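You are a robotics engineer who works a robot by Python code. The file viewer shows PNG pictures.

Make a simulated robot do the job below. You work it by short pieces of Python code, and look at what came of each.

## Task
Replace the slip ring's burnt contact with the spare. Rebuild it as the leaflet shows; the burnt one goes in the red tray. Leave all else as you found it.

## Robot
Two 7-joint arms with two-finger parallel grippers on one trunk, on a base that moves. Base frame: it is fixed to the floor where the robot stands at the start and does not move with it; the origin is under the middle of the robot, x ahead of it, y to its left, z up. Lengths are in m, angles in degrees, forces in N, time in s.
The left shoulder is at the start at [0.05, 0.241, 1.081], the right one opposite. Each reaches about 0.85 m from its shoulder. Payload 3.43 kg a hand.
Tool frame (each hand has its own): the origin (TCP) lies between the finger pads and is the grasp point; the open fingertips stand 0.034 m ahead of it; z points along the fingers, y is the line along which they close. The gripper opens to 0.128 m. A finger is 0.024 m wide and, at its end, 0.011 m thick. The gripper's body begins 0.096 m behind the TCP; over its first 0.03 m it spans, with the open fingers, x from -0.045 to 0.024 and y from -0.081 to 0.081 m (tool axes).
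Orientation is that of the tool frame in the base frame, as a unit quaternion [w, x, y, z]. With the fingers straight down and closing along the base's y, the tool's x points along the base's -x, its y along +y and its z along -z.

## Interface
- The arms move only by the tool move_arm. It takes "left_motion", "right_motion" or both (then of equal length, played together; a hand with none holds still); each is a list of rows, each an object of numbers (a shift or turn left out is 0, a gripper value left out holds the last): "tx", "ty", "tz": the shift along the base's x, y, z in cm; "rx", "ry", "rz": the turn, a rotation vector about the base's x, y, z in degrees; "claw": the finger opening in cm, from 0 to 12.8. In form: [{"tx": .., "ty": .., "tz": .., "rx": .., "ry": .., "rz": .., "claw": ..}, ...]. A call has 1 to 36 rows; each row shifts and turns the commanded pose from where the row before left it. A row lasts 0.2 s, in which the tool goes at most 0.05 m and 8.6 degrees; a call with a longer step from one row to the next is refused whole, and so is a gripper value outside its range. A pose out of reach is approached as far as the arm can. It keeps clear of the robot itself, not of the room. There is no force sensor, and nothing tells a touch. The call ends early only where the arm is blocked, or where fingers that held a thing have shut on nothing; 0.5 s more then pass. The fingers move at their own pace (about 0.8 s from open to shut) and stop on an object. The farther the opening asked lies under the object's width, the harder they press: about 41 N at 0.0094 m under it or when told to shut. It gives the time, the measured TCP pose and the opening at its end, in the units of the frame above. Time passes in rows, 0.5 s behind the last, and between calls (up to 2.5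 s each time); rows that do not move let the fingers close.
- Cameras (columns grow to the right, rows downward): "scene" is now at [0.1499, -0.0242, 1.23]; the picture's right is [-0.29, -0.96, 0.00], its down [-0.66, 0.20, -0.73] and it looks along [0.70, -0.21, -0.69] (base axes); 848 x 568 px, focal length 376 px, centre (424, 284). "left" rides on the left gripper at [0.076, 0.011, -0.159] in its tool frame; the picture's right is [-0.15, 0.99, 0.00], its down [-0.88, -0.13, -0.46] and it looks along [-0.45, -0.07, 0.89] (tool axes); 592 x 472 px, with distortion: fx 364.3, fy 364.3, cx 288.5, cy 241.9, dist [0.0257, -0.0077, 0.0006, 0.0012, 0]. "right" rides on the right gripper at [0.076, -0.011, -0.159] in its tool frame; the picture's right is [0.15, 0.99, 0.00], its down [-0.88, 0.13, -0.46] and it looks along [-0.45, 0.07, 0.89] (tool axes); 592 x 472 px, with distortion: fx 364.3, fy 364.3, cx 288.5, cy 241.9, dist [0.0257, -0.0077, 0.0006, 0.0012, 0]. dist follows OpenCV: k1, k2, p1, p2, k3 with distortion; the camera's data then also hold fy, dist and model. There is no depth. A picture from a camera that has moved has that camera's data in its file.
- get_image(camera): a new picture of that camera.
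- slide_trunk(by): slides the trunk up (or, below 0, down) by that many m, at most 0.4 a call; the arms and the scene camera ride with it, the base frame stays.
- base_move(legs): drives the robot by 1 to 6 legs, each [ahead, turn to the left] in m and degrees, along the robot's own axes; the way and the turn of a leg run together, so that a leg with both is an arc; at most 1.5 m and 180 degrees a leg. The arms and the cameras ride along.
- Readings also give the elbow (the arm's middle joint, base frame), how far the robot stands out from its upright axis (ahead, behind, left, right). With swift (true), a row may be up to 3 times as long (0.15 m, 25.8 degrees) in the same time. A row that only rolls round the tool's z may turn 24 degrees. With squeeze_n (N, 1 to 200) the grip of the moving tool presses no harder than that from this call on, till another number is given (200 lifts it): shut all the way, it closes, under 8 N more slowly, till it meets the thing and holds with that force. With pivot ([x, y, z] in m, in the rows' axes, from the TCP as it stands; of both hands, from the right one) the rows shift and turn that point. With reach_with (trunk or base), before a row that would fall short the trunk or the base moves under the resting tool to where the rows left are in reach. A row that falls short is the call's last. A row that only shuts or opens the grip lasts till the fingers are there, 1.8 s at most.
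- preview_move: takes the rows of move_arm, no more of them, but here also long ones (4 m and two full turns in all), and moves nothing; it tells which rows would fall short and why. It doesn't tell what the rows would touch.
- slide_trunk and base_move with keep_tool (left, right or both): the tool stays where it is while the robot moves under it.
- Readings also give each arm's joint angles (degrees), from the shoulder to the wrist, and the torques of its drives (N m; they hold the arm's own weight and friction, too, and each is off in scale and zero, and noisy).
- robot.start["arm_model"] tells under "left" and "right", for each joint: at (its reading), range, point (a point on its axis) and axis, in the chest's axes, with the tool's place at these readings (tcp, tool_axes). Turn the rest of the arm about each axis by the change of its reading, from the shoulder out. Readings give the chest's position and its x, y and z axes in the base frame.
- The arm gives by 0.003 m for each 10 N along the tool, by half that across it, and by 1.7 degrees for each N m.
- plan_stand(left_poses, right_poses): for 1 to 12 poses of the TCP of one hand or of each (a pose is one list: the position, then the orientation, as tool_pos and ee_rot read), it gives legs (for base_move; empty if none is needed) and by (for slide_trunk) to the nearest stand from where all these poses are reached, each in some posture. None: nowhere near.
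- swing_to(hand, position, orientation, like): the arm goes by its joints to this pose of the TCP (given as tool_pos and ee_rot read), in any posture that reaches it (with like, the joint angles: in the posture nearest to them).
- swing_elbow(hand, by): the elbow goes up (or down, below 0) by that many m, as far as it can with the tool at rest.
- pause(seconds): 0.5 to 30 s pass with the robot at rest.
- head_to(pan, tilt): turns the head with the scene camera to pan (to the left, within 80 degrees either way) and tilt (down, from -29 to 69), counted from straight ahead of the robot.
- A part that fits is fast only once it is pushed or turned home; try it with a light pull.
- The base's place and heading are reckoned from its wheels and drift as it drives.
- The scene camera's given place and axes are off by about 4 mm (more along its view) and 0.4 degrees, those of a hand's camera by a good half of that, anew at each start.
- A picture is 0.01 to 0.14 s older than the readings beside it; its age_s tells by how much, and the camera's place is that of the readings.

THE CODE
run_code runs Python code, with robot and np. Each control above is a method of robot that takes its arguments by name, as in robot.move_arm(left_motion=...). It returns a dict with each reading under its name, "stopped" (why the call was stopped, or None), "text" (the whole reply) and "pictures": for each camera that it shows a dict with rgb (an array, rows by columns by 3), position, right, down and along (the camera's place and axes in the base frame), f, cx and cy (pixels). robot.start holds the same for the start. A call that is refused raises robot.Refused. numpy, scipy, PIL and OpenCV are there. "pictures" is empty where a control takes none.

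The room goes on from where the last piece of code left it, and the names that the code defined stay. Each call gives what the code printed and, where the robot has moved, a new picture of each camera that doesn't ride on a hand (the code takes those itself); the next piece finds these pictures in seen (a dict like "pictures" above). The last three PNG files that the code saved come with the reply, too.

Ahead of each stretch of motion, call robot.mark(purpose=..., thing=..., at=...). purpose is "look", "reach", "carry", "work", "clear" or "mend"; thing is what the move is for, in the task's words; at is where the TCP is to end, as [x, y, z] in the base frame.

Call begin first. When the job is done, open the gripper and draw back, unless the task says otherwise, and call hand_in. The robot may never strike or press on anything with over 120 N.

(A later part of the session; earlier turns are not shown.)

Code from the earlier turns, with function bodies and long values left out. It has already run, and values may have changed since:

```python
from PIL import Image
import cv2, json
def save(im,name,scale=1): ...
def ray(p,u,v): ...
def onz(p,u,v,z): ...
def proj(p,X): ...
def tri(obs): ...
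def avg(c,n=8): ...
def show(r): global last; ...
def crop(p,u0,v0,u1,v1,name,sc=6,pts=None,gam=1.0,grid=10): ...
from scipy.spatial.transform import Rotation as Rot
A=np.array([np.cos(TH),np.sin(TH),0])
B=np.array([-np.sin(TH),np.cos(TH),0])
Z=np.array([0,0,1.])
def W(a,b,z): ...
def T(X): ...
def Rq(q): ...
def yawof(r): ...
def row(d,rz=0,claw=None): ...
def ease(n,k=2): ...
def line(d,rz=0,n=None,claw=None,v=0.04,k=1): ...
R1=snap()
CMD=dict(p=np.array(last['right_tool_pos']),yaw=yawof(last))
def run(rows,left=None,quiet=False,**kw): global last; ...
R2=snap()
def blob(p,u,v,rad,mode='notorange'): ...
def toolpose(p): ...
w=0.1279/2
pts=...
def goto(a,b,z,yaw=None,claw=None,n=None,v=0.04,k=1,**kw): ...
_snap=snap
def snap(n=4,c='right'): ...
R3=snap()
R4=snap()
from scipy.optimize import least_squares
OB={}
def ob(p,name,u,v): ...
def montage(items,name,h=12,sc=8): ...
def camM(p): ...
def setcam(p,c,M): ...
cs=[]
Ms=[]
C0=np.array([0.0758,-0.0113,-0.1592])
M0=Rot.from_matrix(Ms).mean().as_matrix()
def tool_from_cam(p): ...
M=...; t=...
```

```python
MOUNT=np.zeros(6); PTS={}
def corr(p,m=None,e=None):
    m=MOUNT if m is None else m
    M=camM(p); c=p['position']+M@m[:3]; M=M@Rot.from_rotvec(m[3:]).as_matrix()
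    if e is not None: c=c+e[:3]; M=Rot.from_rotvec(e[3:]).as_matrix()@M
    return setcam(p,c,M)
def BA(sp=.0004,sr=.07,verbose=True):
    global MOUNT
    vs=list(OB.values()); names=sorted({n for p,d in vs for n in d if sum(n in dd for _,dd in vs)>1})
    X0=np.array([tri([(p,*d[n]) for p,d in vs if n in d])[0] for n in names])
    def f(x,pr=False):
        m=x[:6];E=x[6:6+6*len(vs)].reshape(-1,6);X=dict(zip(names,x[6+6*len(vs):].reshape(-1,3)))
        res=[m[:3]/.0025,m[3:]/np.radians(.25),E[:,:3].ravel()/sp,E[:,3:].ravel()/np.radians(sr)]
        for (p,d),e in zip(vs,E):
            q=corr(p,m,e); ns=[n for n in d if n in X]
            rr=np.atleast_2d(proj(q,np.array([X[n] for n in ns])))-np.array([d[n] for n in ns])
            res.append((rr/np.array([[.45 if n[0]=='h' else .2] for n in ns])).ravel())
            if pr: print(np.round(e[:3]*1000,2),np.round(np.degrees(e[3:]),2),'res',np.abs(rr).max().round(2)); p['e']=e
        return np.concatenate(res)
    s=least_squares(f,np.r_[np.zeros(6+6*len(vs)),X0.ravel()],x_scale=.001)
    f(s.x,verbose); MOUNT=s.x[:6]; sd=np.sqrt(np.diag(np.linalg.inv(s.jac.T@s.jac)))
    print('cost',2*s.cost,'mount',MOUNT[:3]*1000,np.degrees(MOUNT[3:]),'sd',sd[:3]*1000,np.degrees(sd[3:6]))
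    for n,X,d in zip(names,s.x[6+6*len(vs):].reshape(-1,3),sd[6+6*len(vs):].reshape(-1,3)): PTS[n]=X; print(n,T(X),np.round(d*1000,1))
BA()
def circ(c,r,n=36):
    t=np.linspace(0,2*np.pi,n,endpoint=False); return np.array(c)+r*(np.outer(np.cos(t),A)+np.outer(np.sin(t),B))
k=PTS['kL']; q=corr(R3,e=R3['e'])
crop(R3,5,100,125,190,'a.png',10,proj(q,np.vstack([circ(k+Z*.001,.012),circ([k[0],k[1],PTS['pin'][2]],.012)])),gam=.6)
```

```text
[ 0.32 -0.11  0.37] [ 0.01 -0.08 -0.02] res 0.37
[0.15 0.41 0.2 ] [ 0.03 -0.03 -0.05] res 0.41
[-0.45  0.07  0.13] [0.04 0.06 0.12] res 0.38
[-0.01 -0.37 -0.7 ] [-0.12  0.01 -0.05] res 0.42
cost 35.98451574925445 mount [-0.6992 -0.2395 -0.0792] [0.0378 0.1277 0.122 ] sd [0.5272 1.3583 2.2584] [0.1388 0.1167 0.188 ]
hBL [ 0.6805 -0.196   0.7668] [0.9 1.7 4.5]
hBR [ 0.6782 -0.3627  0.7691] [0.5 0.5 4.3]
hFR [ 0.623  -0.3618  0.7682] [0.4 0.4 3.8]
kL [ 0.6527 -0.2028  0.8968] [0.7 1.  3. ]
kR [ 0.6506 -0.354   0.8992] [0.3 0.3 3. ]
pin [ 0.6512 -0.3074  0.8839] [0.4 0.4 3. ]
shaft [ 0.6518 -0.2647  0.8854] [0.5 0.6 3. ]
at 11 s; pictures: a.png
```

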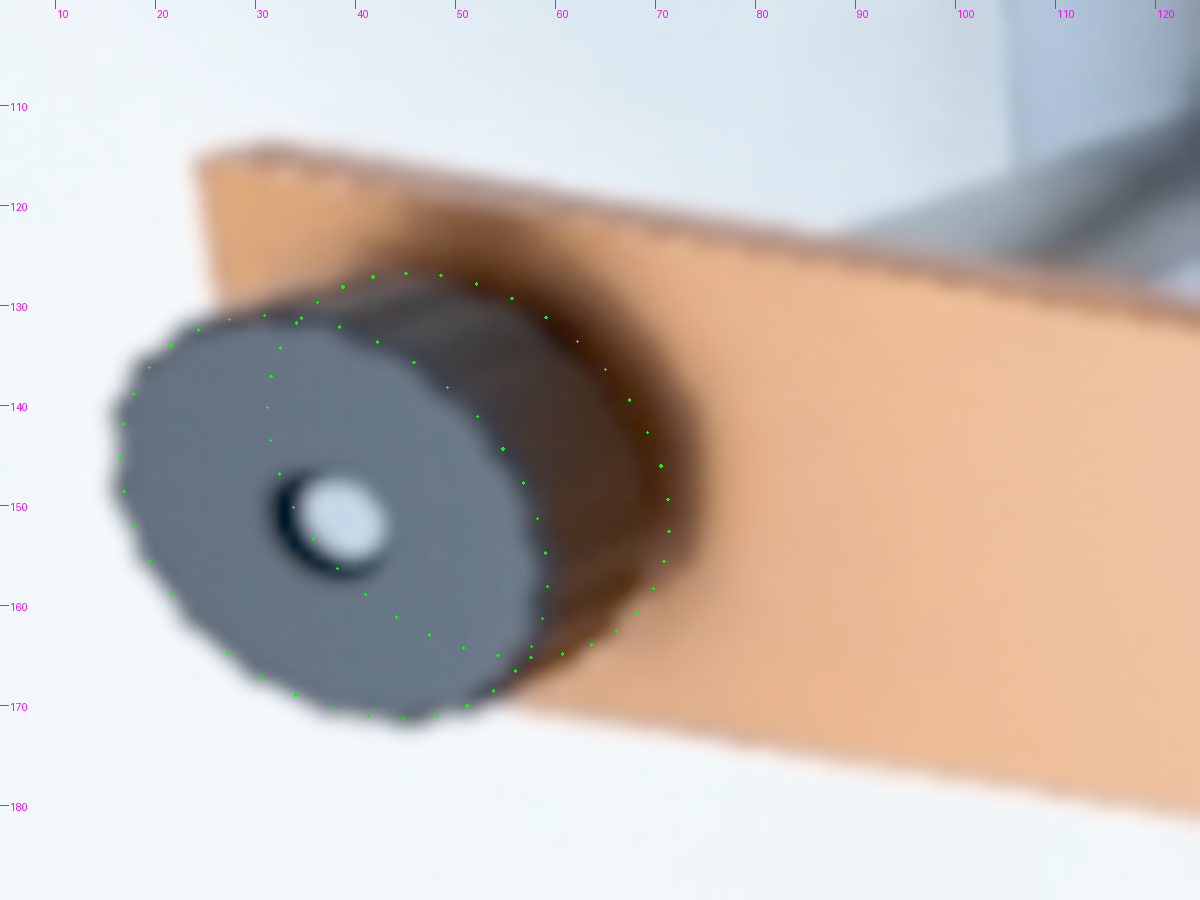

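```python
rows=line(W(0.6506,-0.354,0.9215)-CMD['p'],n=3,claw=3.8)+[row([0,0,0],0,0)]
run(rows,squeeze_n=30)
R5=snap(); S5=snap(2,'scene')
robot.mark(purpose='work',thing='right knob',at=list(CMD['p']))
run([row([0,0,0],a) for a in [9,18,18,18,18,9]])
R6=snap(); S6=snap(2,'scene')
crop(R5,220,150,360,300,'a.png',7,gam=.6);crop(R6,220,150,360,300,'b.png',7,gam=.6)
crop(S6,500,195,580,265,'c.png',10,gam=.6)
```

```text
stop None t 13.6 T [ 0.6498 -0.356   0.9229] err_mm [-0.8 -2.   1.4] yaw 78.2/-282.0 tilt [-0.14 -0.18] w 0.024
   q [111.2, 62.7, -104.1, 93.4, -80.1, 94.4, 119.9] tau [12.24, -2.36, 6.48, -1.96, -0.53, -0.53, -0.07] chest [0.1804, -0.0183, 1.08]
stop None t 15.2 T [ 0.6507 -0.3531  0.9241] err_mm [0.1 0.9 2.6] yaw 167.9/-192.0 tilt [ 0.02 -0.23] w 0.024
   q [108.0, 62.9, -100.0, 93.6, -81.6, 95.6, 30.5] tau [11.35, -1.8, 6.51, -1.16, -0.19, 0.04, -0.09] chest [0.1815, -0.0176, 1.0819]
at 15 s; pictures: scene, a.png, b.png, c.png
```

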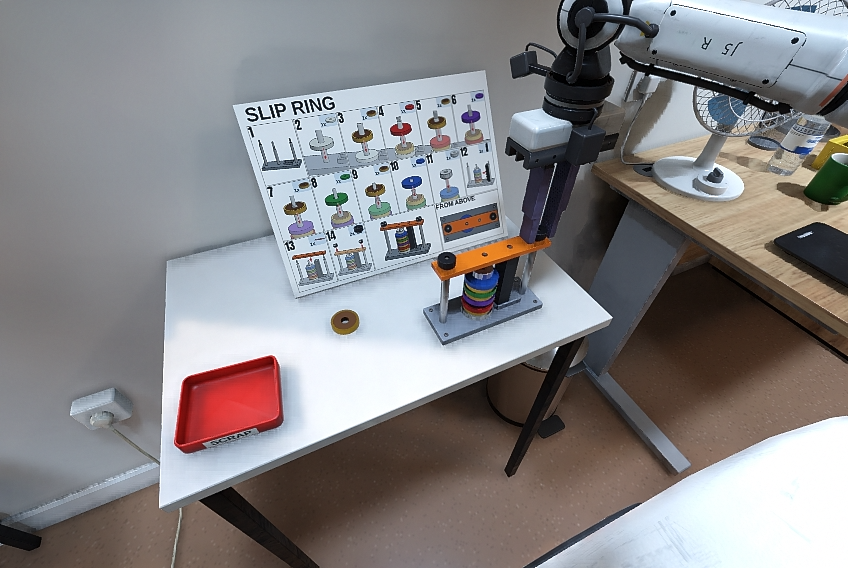

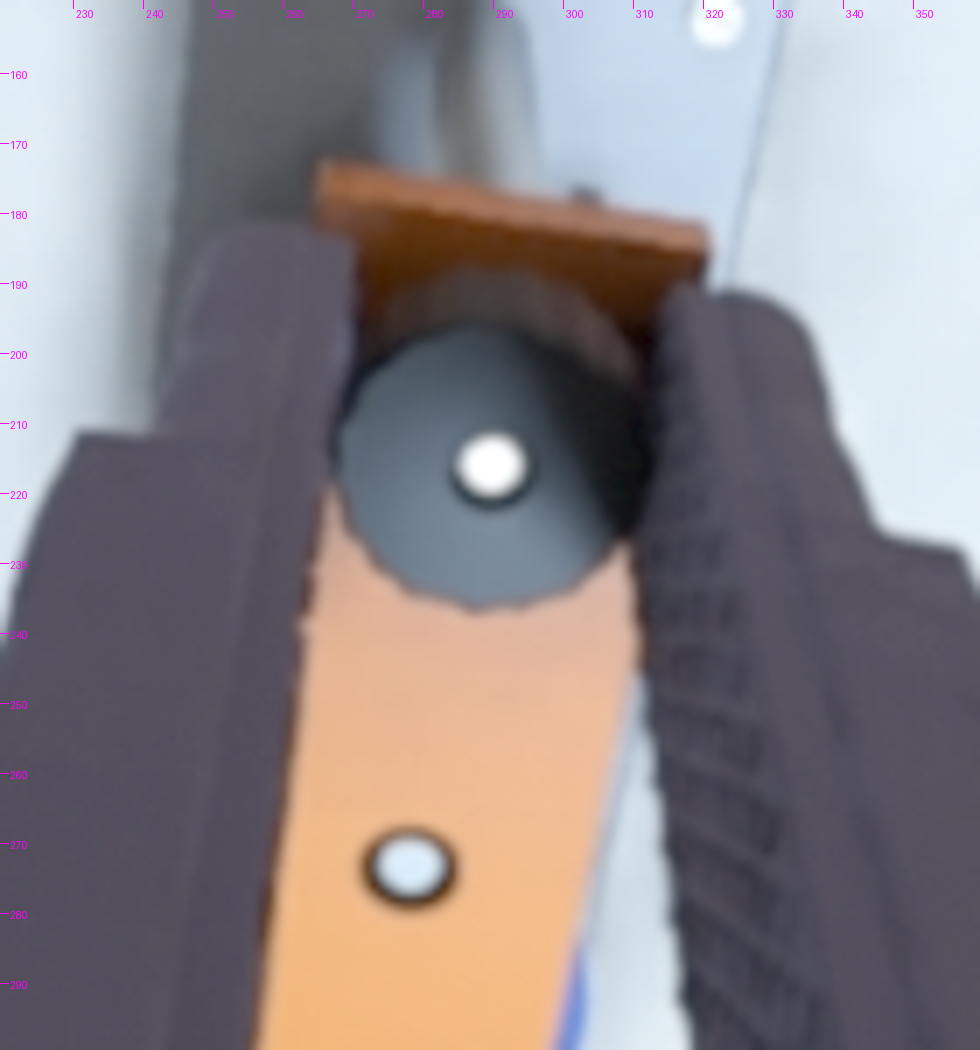

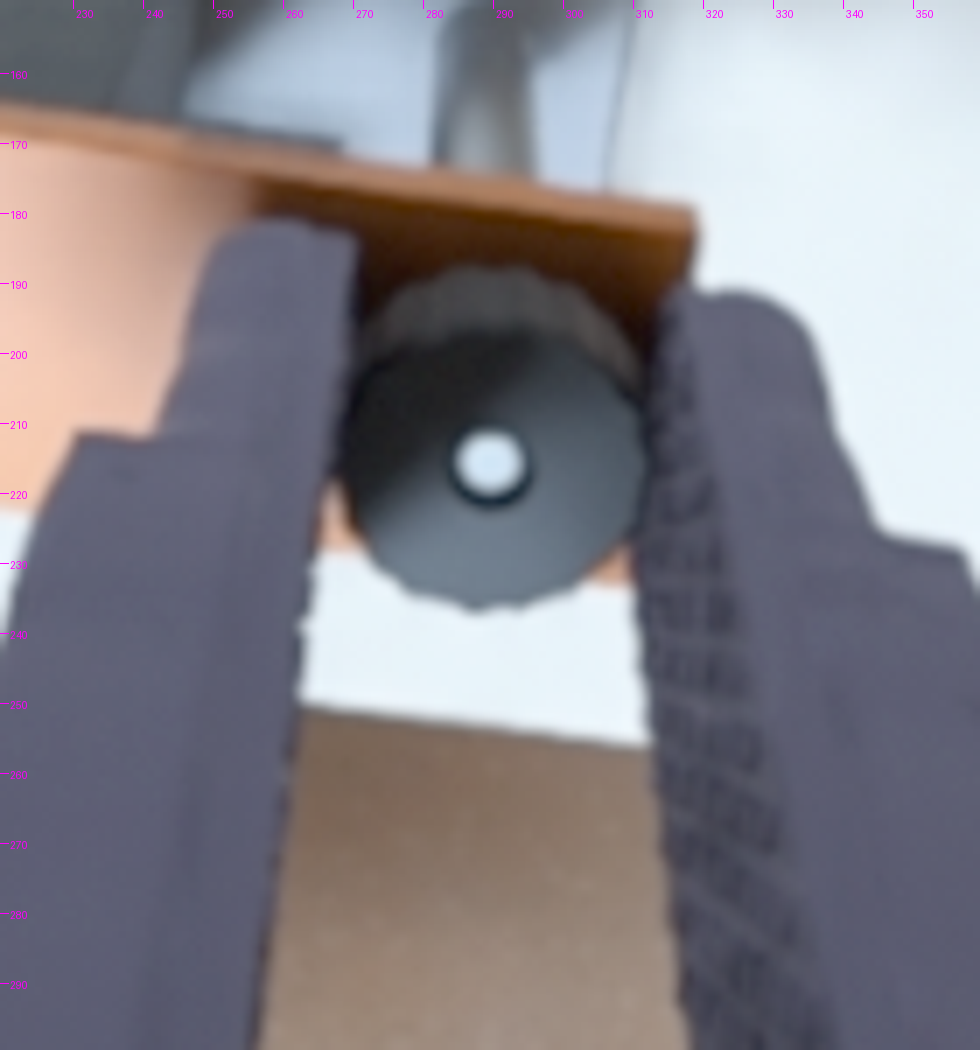

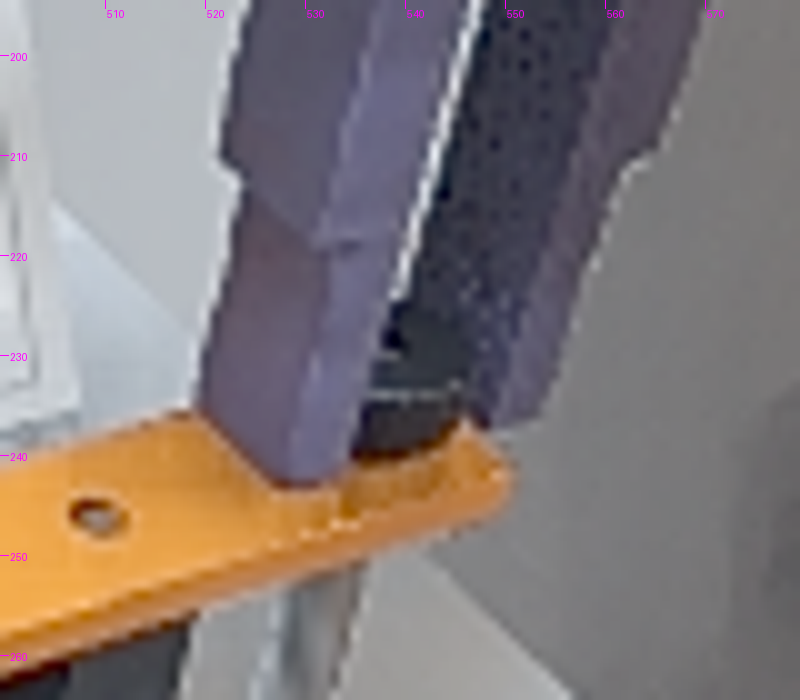

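```python
run([row([0,0,0.005*a/90],a) for a in [9,18,18,18,18,9]])
R7=snap(); S7=snap(2,'scene')
for p in [R5,R6,R7]: print(blob(p,289.5,215.5,6,'bright'),T(tool_from_cam(p)[0]))
crop(R7,220,150,360,300,'b.png',7,gam=.6)
crop(S7,500,195,580,265,'c.png',10,gam=.6)
```

```text
stop None t 16.8 T [ 0.6503 -0.3525  0.9231] err_mm [-0.3  1.5 -3.4] yaw -101.9/-102.0 tilt [-0.02  0.16] w 0.024
   q [108.2, 63.0, -99.8, 93.6, -81.2, 95.8, -59.6] tau [15.07, -0.65, 8.22, -2.56, -0.98, 0.43, -0.06] chest [0.1809, -0.0181, 1.0793]
(np.float64(289.68388363212546), np.float64(215.87769717975067)) [ 0.6511 -0.355   0.9232]
(np.float64(289.60121930476356), np.float64(215.54335156620684)) [ 0.6515 -0.3533  0.9245]
(np.float64(289.98897993783555), np.float64(214.5381463690308)) [ 0.6506 -0.3526  0.9243]
at 17 s; pictures: scene, b.png, c.png
```

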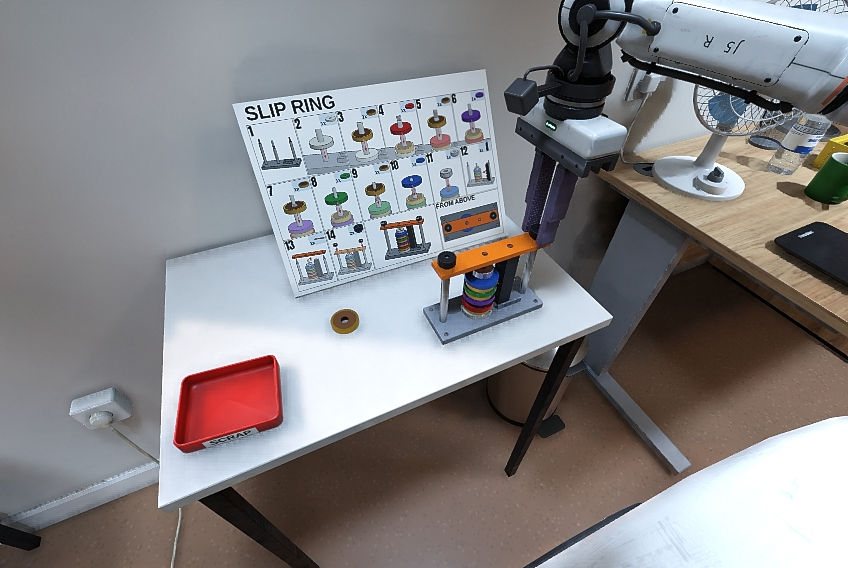

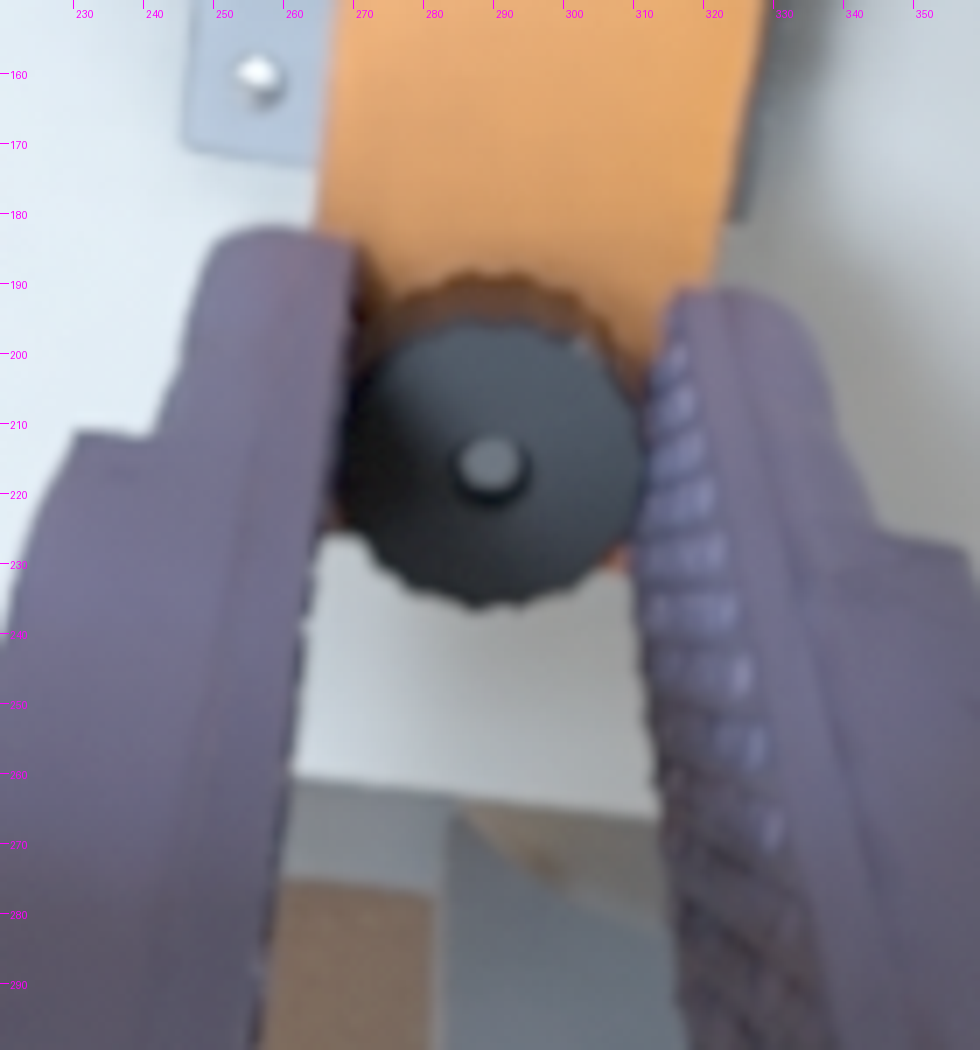

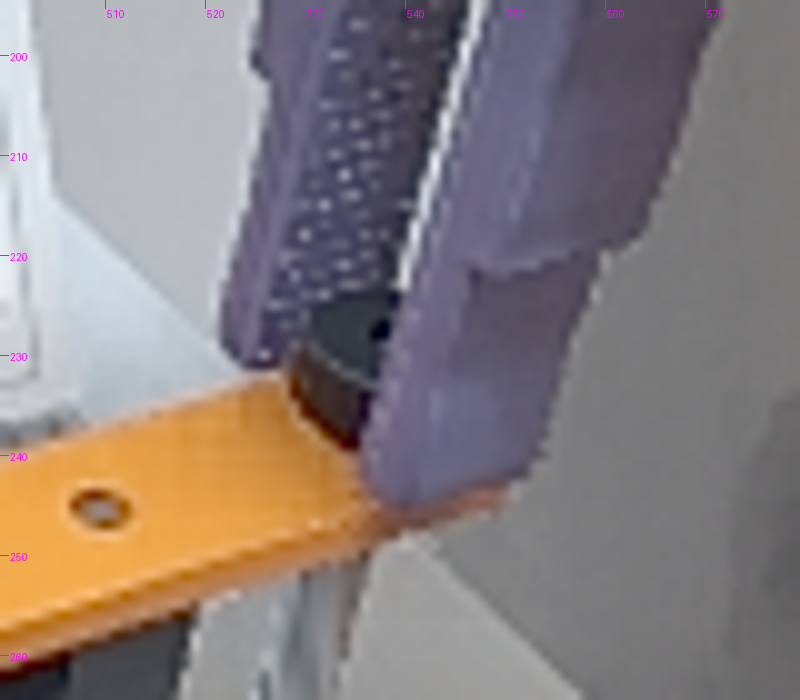

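```python
montage([(p,(289.5,216)) for p in [R5,R6,R7]],'a.png',h=10,sc=14)
ts=[]
for p in [R5,R6,R7]:
    sub=p['rgb'][204:229,277:302].astype(float).mean(-1); sub=np.log(sub+5); sub=(sub-sub.min())/(np.ptp(sub))*255
    ts.append(cv2.resize(sub,None,fx=16,fy=16,interpolation=cv2.INTER_CUBIC))
    print(p['rgb'][206:227,288:292].mean((1,2)).round())
Image.fromarray(np.clip(np.hstack(ts),0,255).astype(np.uint8)).save('a.png')
for p in [R5,R6,R7]:
    q=corr(p)
    for n in ['shaft','pin']:
        uv=proj(q,PTS[n]); b=blob(p,*uv,7,'blue'); print(n,uv,np.array(b)-uv)
save(R7['rgb'],'b.png',2)
```

```text
[ 44.  46.  49.  52.  52.  67. 138. 221. 253. 255. 255. 255. 252. 210.
 121.  37.  40.  74.  92.  96.  94.]
[ 15.  18.  20.  21.  23.  52. 126. 195. 215. 214. 214. 213. 195. 138.
  64.  16.  32.  61.  76.  79.  79.]
[46. 45. 44. 44. 43. 42. 49. 65. 72. 73. 73. 72. 62. 36. 11.  5. 10. 16.
 20. 20. 20.]
shaft [268.268  326.6565] [0.9805 0.2356]
pin [277.5483 273.2062] [ 0.6231 -0.0585]
shaft [132.8403 182.402 ] [-1.7021  2.9682]
pin [209.9314 192.9766] [-1.1943  1.6517]
shaft [319.6144  30.9802] [-3.2325 -3.082 ]
pin [303.1156 124.1611] [-1.1838 -1.8148]
at 17 s; pictures: a.png, b.png
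```

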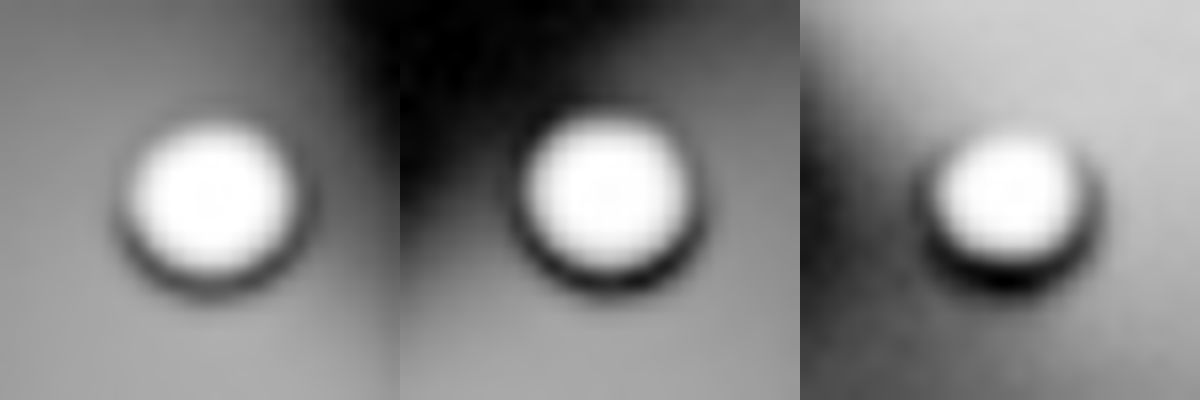

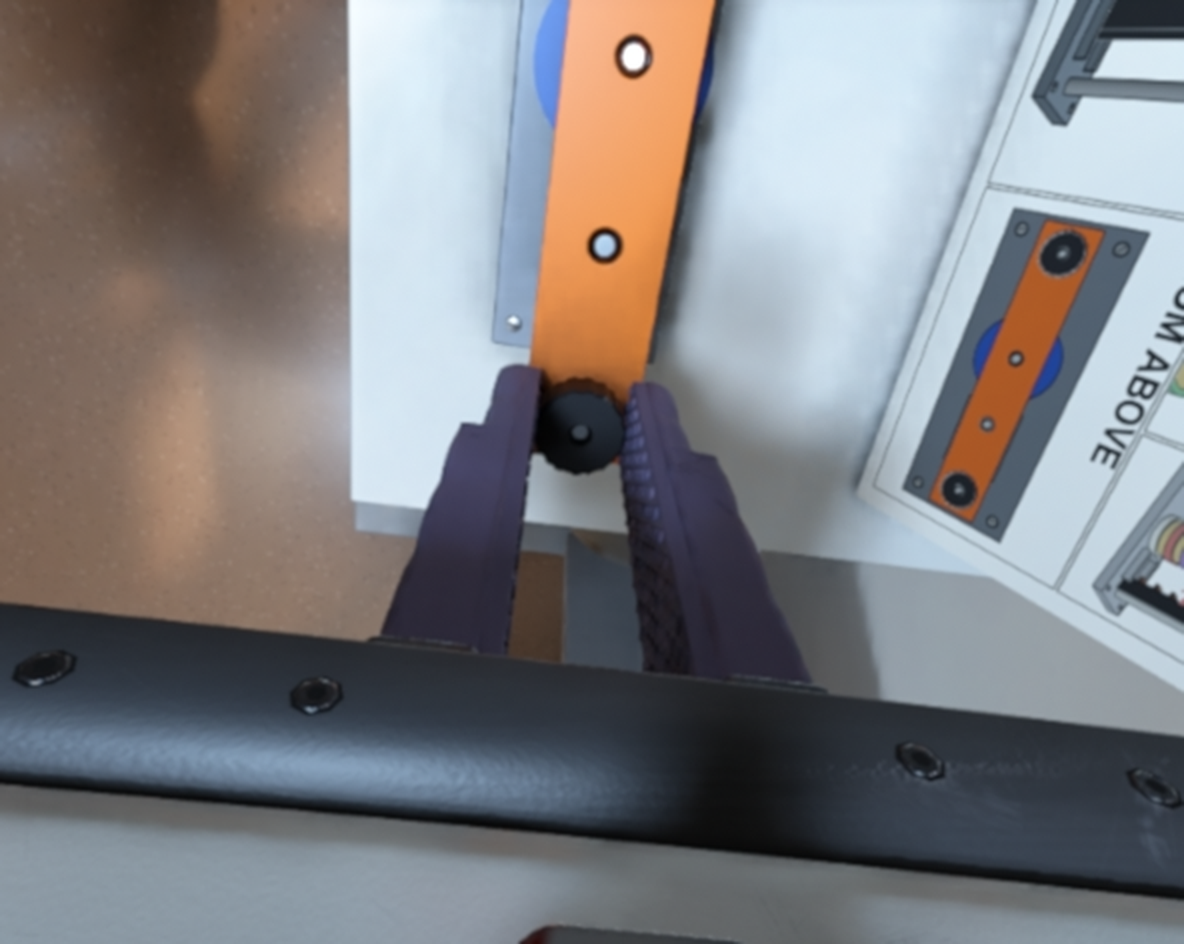

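```python
run([row([0,0,0.001*a/100],a) for a in [10,20,20,20,20,10]])
R8=snap(); S8=snap(2,'scene')
def stud(ps):
    ts=[]
    for p in ps:
        sub=p['rgb'][180:245,265:315].astype(float); sub=(sub/255)**.5*255
        ts.append(cv2.resize(sub,None,fx=8,fy=8,interpolation=cv2.INTER_CUBIC))
        print(p['rgb'][206:227,288:292].mean((1,2)).round(), T(tool_from_cam(p)[0]))
    Image.fromarray(np.clip(np.hstack(ts),0,255).astype(np.uint8)).save('a.png')
stud([R5,R6,R7,R8])
crop(S8,500,195,580,265,'c.png',10,gam=.6)
```

```text
stop None t 18.3 T [ 0.6498 -0.3537  0.9241] err_mm [-0.8  0.3 -3.4] yaw -1.6/-2.0 tilt [-0.36  0.05] w 0.024
   q [105.3, 63.2, -95.8, 93.5, -82.4, 97.6, -159.8] tau [15.7, -1.04, 9.4, -2.35, -1.0, -0.25, -0.09] chest [0.1808, -0.0182, 1.0788]
[ 44.  46.  49.  52.  52.  67. 138. 221. 253. 255. 255. 255. 252. 210.
 121.  37.  40.  74.  92.  96.  94.] [ 0.6511 -0.355   0.9232]
[ 15.  18.  20.  21.  23.  52. 126. 195. 215. 214. 214. 213. 195. 138.
  64.  16.  32.  61.  76.  79.  79.] [ 0.6515 -0.3533  0.9245]
[46. 45. 44. 44. 43. 42. 49. 65. 72. 73. 73. 72. 62. 36. 11.  5. 10. 16.
 20. 20. 20.] [ 0.6506 -0.3526  0.9243]
[40. 39. 37. 36. 35. 36. 43. 49. 50. 47. 45. 42. 33. 17.  5.  4.  5.  7.
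  8.  8.  8.] [ 0.6489 -0.3537  0.9246]
at 18 s; pictures: scene, a.png, c.png
```

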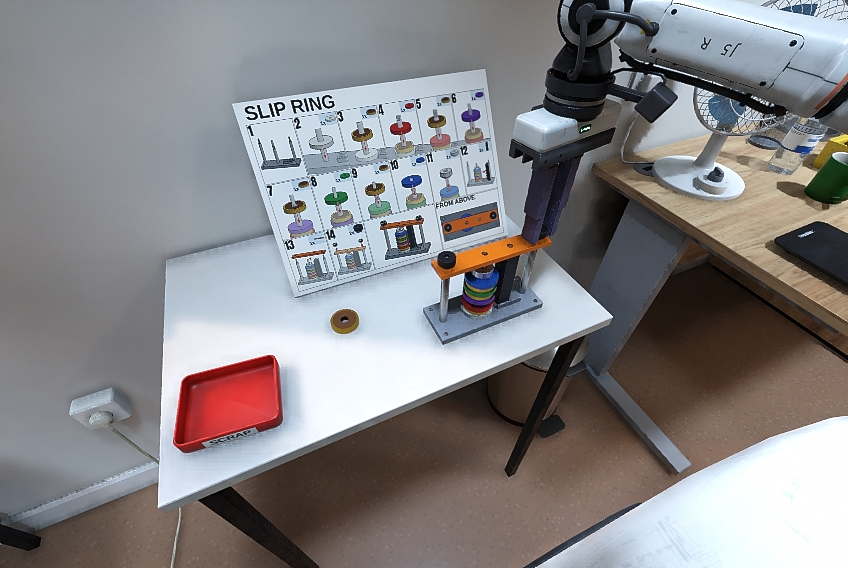

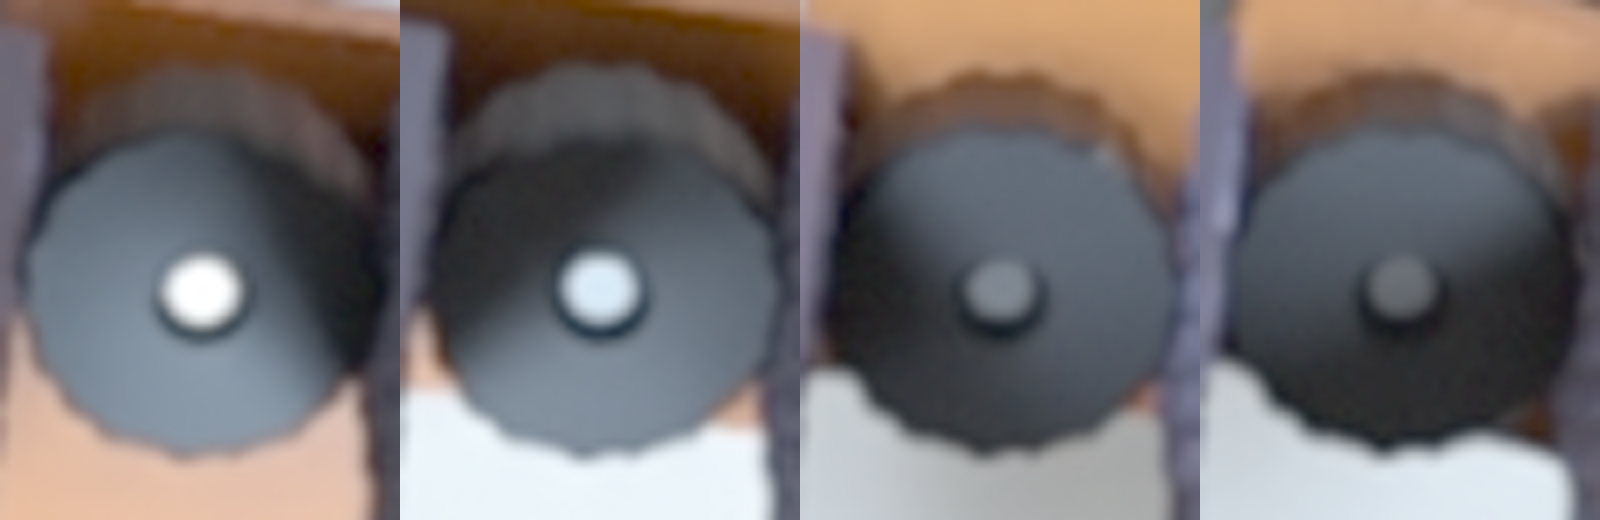

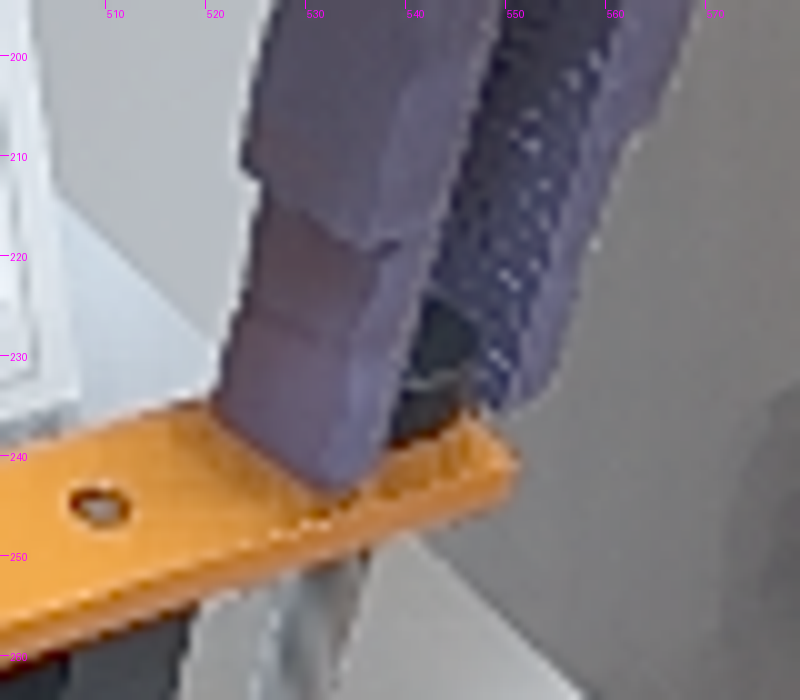

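```python
run([row([0,0,0.00125])]*4)
R9=snap(); S9=snap(2,'scene')
stud([R5,R7,R8,R9])
crop(S9,500,195,580,265,'c.png',10,gam=.6)
```

```text
stop None t 19.2 T [ 0.65   -0.3537  0.9241] err_mm [-0.6  0.3 -8.4] yaw -1.6/-2.0 tilt [-0.58  0.  ] w 0.024
   q [105.3, 62.9, -95.8, 93.3, -82.4, 98.0, -159.7] tau [20.6, -1.87, 11.55, -2.78, -0.86, 0.19, 0.03] chest [0.1817, -0.0202, 1.0799]
[ 44.  46.  49.  52.  52.  67. 138. 221. 253. 255. 255. 255. 252. 210.
 121.  37.  40.  74.  92.  96.  94.] [ 0.6511 -0.355   0.9232]
[46. 45. 44. 44. 43. 42. 49. 65. 72. 73. 73. 72. 62. 36. 11.  5. 10. 16.
 20. 20. 20.] [ 0.6506 -0.3526  0.9243]
[40. 39. 37. 36. 35. 36. 43. 49. 50. 47. 45. 42. 33. 17.  5.  4.  5.  7.
  8.  8.  8.] [ 0.6489 -0.3537  0.9246]
[39. 38. 36. 34. 33. 34. 39. 43. 43. 41. 39. 35. 25. 11.  3.  4.  4.  6.
  7.  8.  8.] [ 0.6491 -0.3541  0.9247]
at 19 s; pictures: scene, a.png, c.png
```

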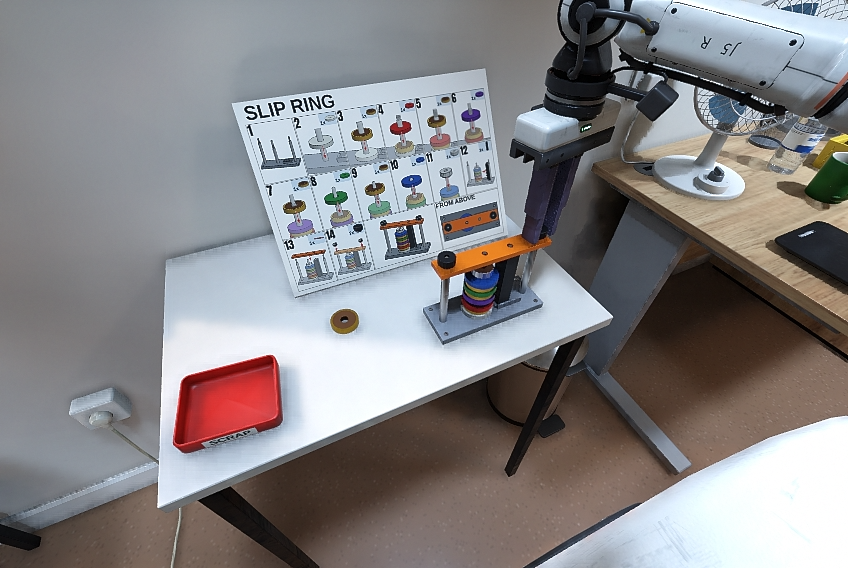

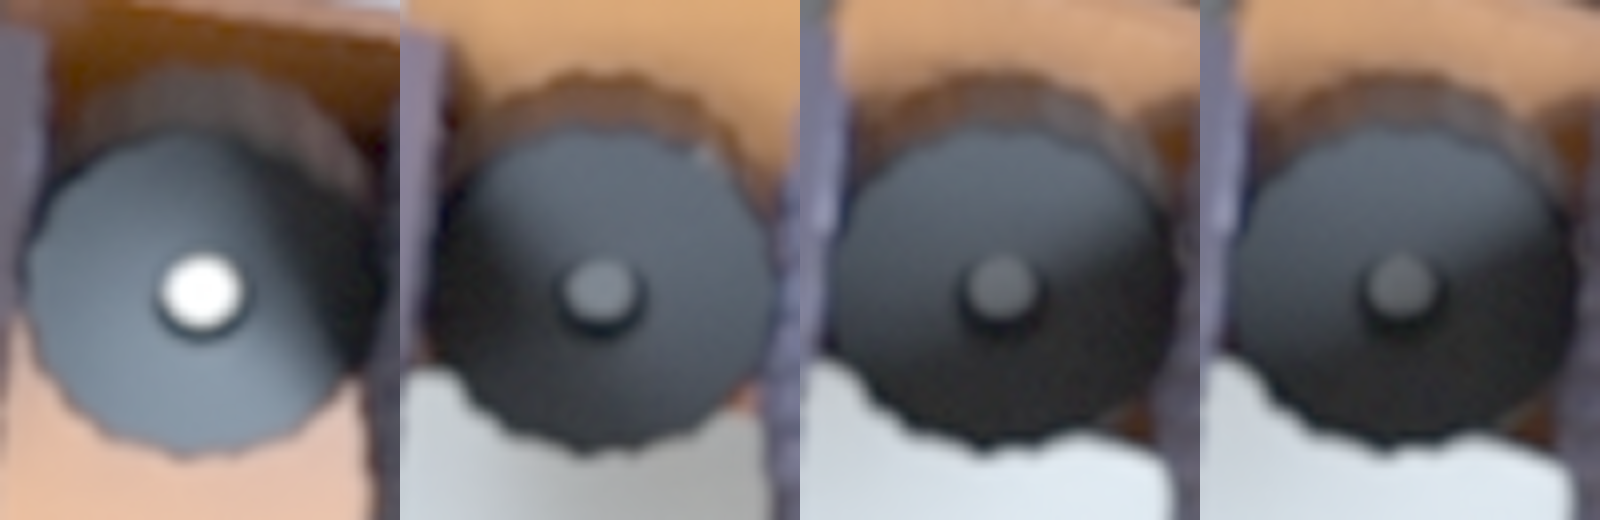

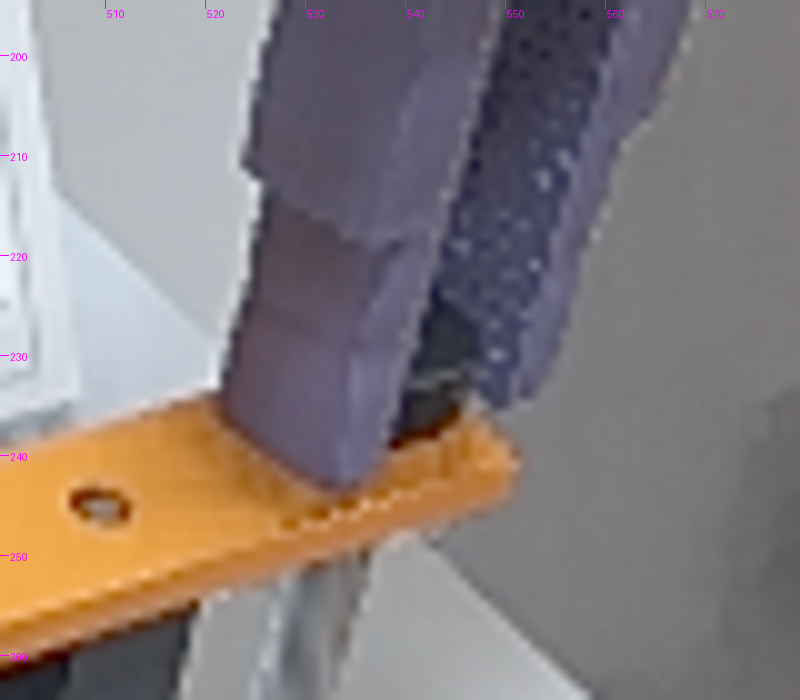

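```python
def roll(ang,dz=0,claw=None,mx=23.5):
    n=1
    while np.diff(np.r_[0,ease(n,1)]).max()*abs(ang)>mx: n+=1
    return [row([0,0,dz*s],ang*s,claw) for s in np.diff(np.r_[0,ease(n,1)])]
def grip(c): return [row([0,0,0],0,c)]
run(line([0,0,0.9232-CMD['p'][2]],n=2)+grip(3.6)+roll(-280))
R10=snap(8); S10=snap(4,'scene')
stud([R5,R10])
crop(S10,500,195,580,265,'c.png',10,gam=.6)
crop(S5,500,195,580,265,'b.png',10,gam=.6)
```

```text
stop None t 23.3 T [ 0.6517 -0.3546  0.9252] err_mm [ 1.1 -0.6  2. ] yaw 78.0/-282.0 tilt [0.07 0.09] w 0.0359
   q [112.3, 62.6, -105.3, 93.4, -79.6, 93.9, 120.1] tau [11.48, -3.23, 6.36, -1.33, -0.01, -0.03, -0.05] chest [0.1822, -0.0185, 1.0803]
[ 44.  46.  49.  52.  52.  67. 138. 221. 253. 255. 255. 255. 252. 210.
 121.  37.  40.  74.  92.  96.  94.] [ 0.6511 -0.355   0.9232]
[ 63.  65.  66.  80. 128. 187. 221. 235. 240. 234. 210. 152.  79.  31.
  31.  60.  84.  92.  92.  91.  91.] [ 0.6513 -0.3531  0.9246]
at 23 s; pictures: scene, a.png, c.png, b.png
```

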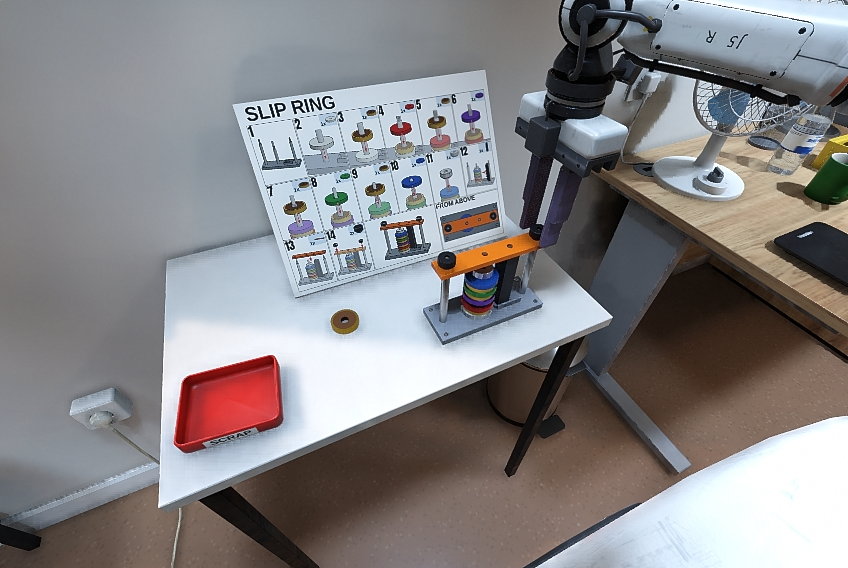

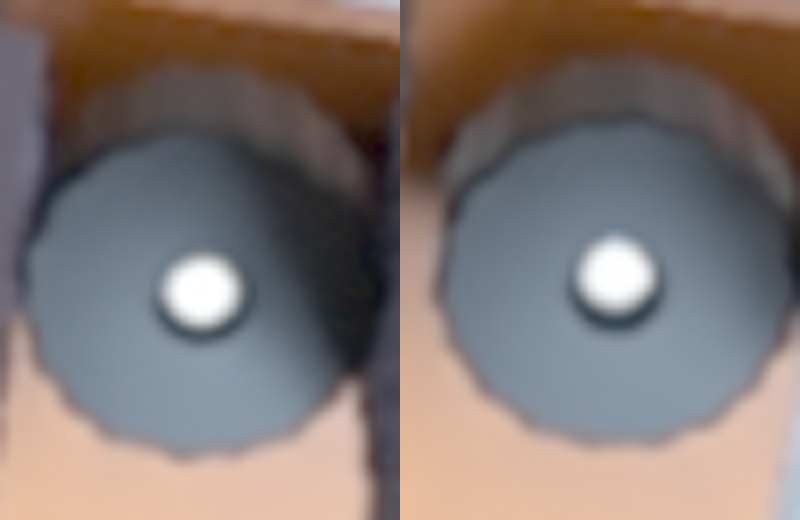

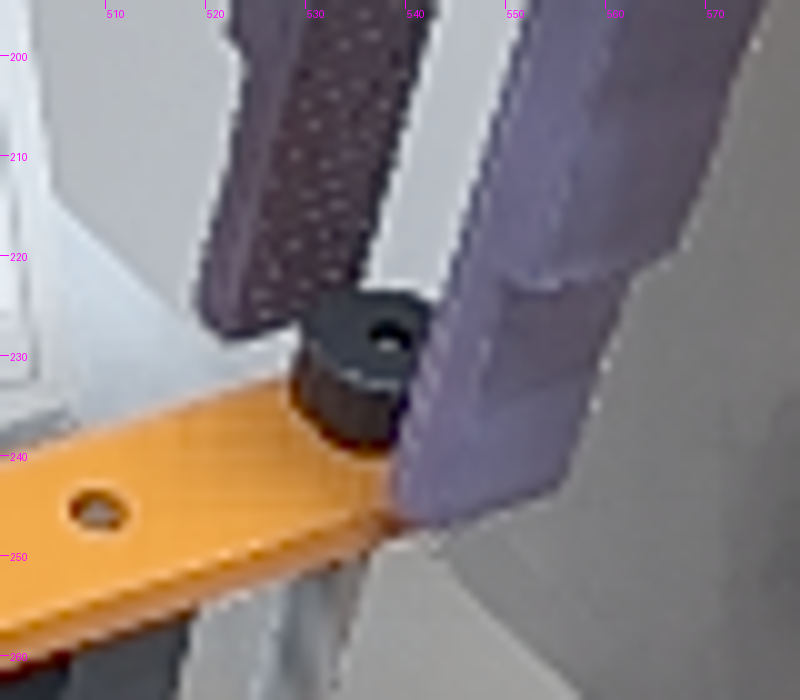

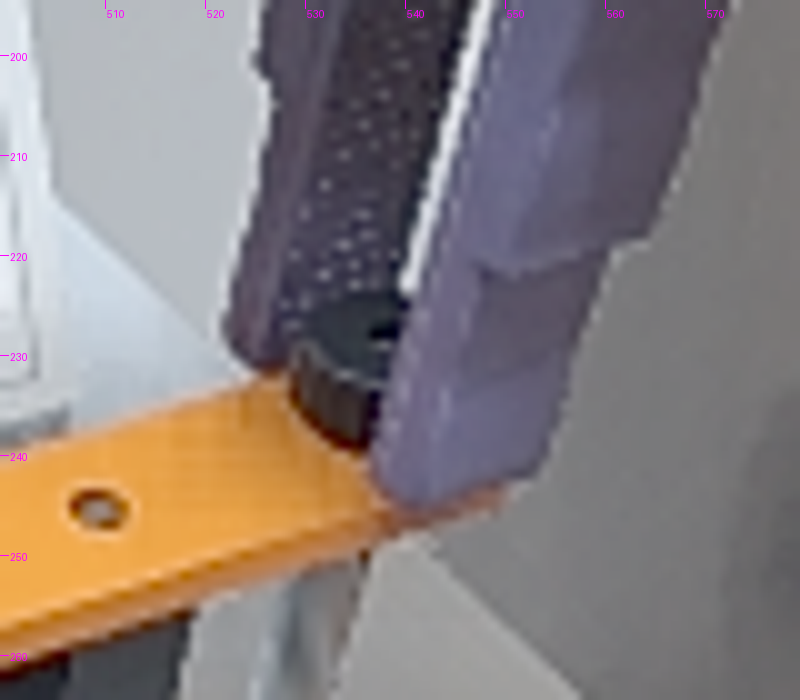

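```python
run(roll(-43)+grip(0)+roll(328,dz=0.004))
R11=snap(4); S11=snap(4,'scene')
stud([R8,R11])
crop(S11,500,195,580,265,'c.png',10,gam=.6)
```

```text
stop None t 28.3 T [ 0.6511 -0.3539  0.9261] err_mm [ 0.5  0.1 -1.1] yaw 3.2/3.0 tilt [-0.2  -0.17] w 0.0238
   q [104.9, 63.0, -95.3, 93.4, -82.7, 97.7, -164.6] tau [15.27, -1.45, 8.66, -1.81, -0.78, 0.19, -0.04] chest [0.1825, -0.0188, 1.0803]
[40. 39. 37. 36. 35. 36. 43. 49. 50. 47. 45. 42. 33. 17.  5.  4.  5.  7.
  8.  8.  8.] [ 0.6489 -0.3537  0.9246]
[36. 35. 33. 27. 22. 21. 22. 22. 21. 16.  7.  3.  3.  4.  5.  7.  8.  9.
  9.  9.  8.] [ 0.6501 -0.354   0.9255]
at 28 s; pictures: scene, a.png, c.png
```

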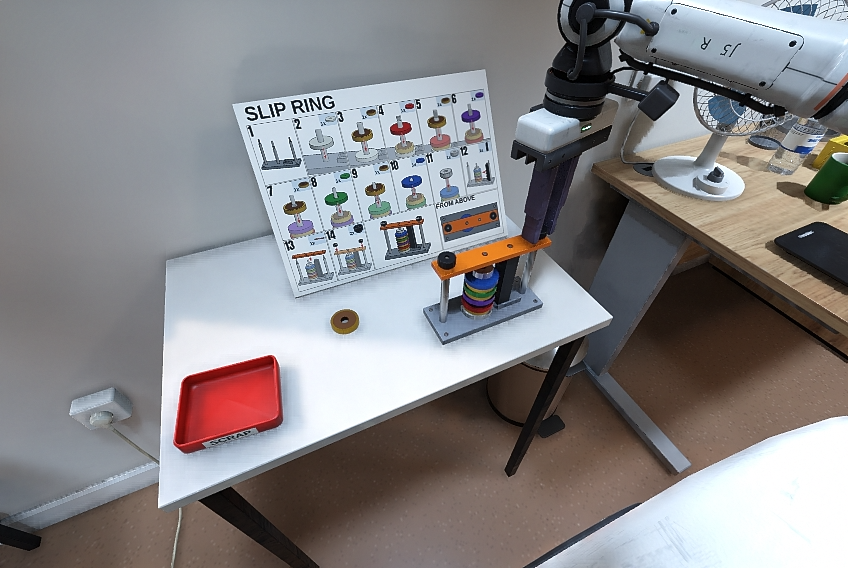

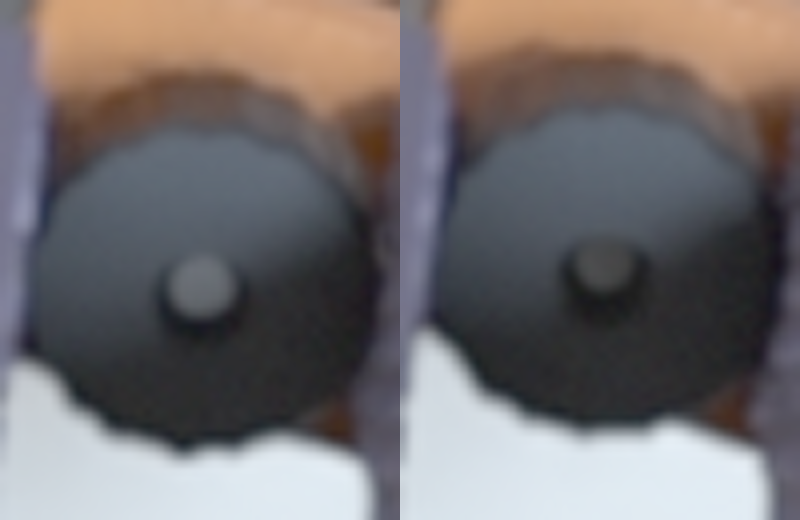

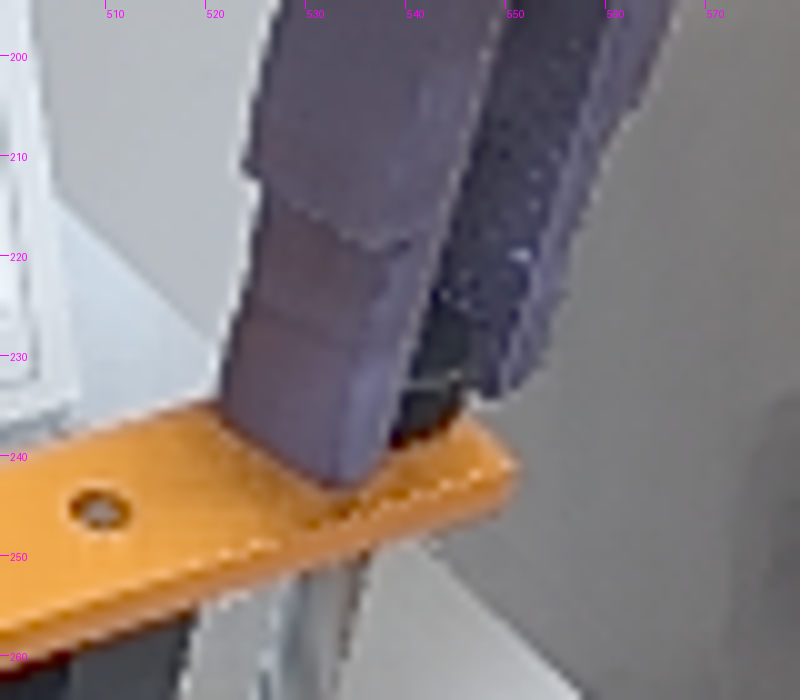

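```python
def unscrew_stroke(op=3.4,back=-0.0031,up=0.004):
    return run(grip(op)+roll(-328,dz=back)+grip(0)+roll(328,dz=up))
KR=[R11]
for i in range(2):
    r=unscrew_stroke(); KR.append(snap(4))
    if r['right_joint torques'][0]<13.6: break
stud(KR)
S12=snap(4,'scene');crop(S12,500,195,580,265,'c.png',10,gam=.6)
```

```text
stop None t 36.5 T [ 0.6513 -0.3521  0.9271] err_mm [ 0.7  1.9 -1. ] yaw 3.1/3.0 tilt [-0.22 -0.05] w 0.0239
   q [105.6, 62.9, -96.2, 93.1, -82.3, 97.6, -164.6] tau [14.46, -1.0, 8.08, -1.4, -0.81, -0.01, -0.04] chest [0.1816, -0.018, 1.0815]
stop None t 44.6 T [ 0.6514 -0.3534  0.9282] err_mm [ 0.8  0.6 -0.8] yaw 3.7/3.0 tilt [-0.25  0.06] w 0.0232
   q [104.8, 62.9, -94.6, 93.1, -82.7, 98.3, -164.8] tau [14.5, -1.58, 8.22, -2.35, -0.84, -0.14, -0.07] chest [0.1815, -0.0181, 1.0805]
[36. 35. 33. 27. 22. 21. 22. 22. 21. 16.  7.  3.  3.  4.  5.  7.  8.  9.
  9.  9.  8.] [ 0.6501 -0.354   0.9255]
[35. 34. 30. 21. 13. 11. 10. 10.  7.  4.  3.  3.  3.  4.  5.  7.  8.  8.
  8.  8.  8.] [ 0.6492 -0.353   0.9266]
[32. 31. 28. 20. 13.  9.  8.  6.  4.  3.  3.  3.  3.  3.  7.  8.  8.  8.
  8.  8.  8.] [ 0.6504 -0.3533  0.9282]
at 45 s; pictures: scene, a.png, c.png
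```

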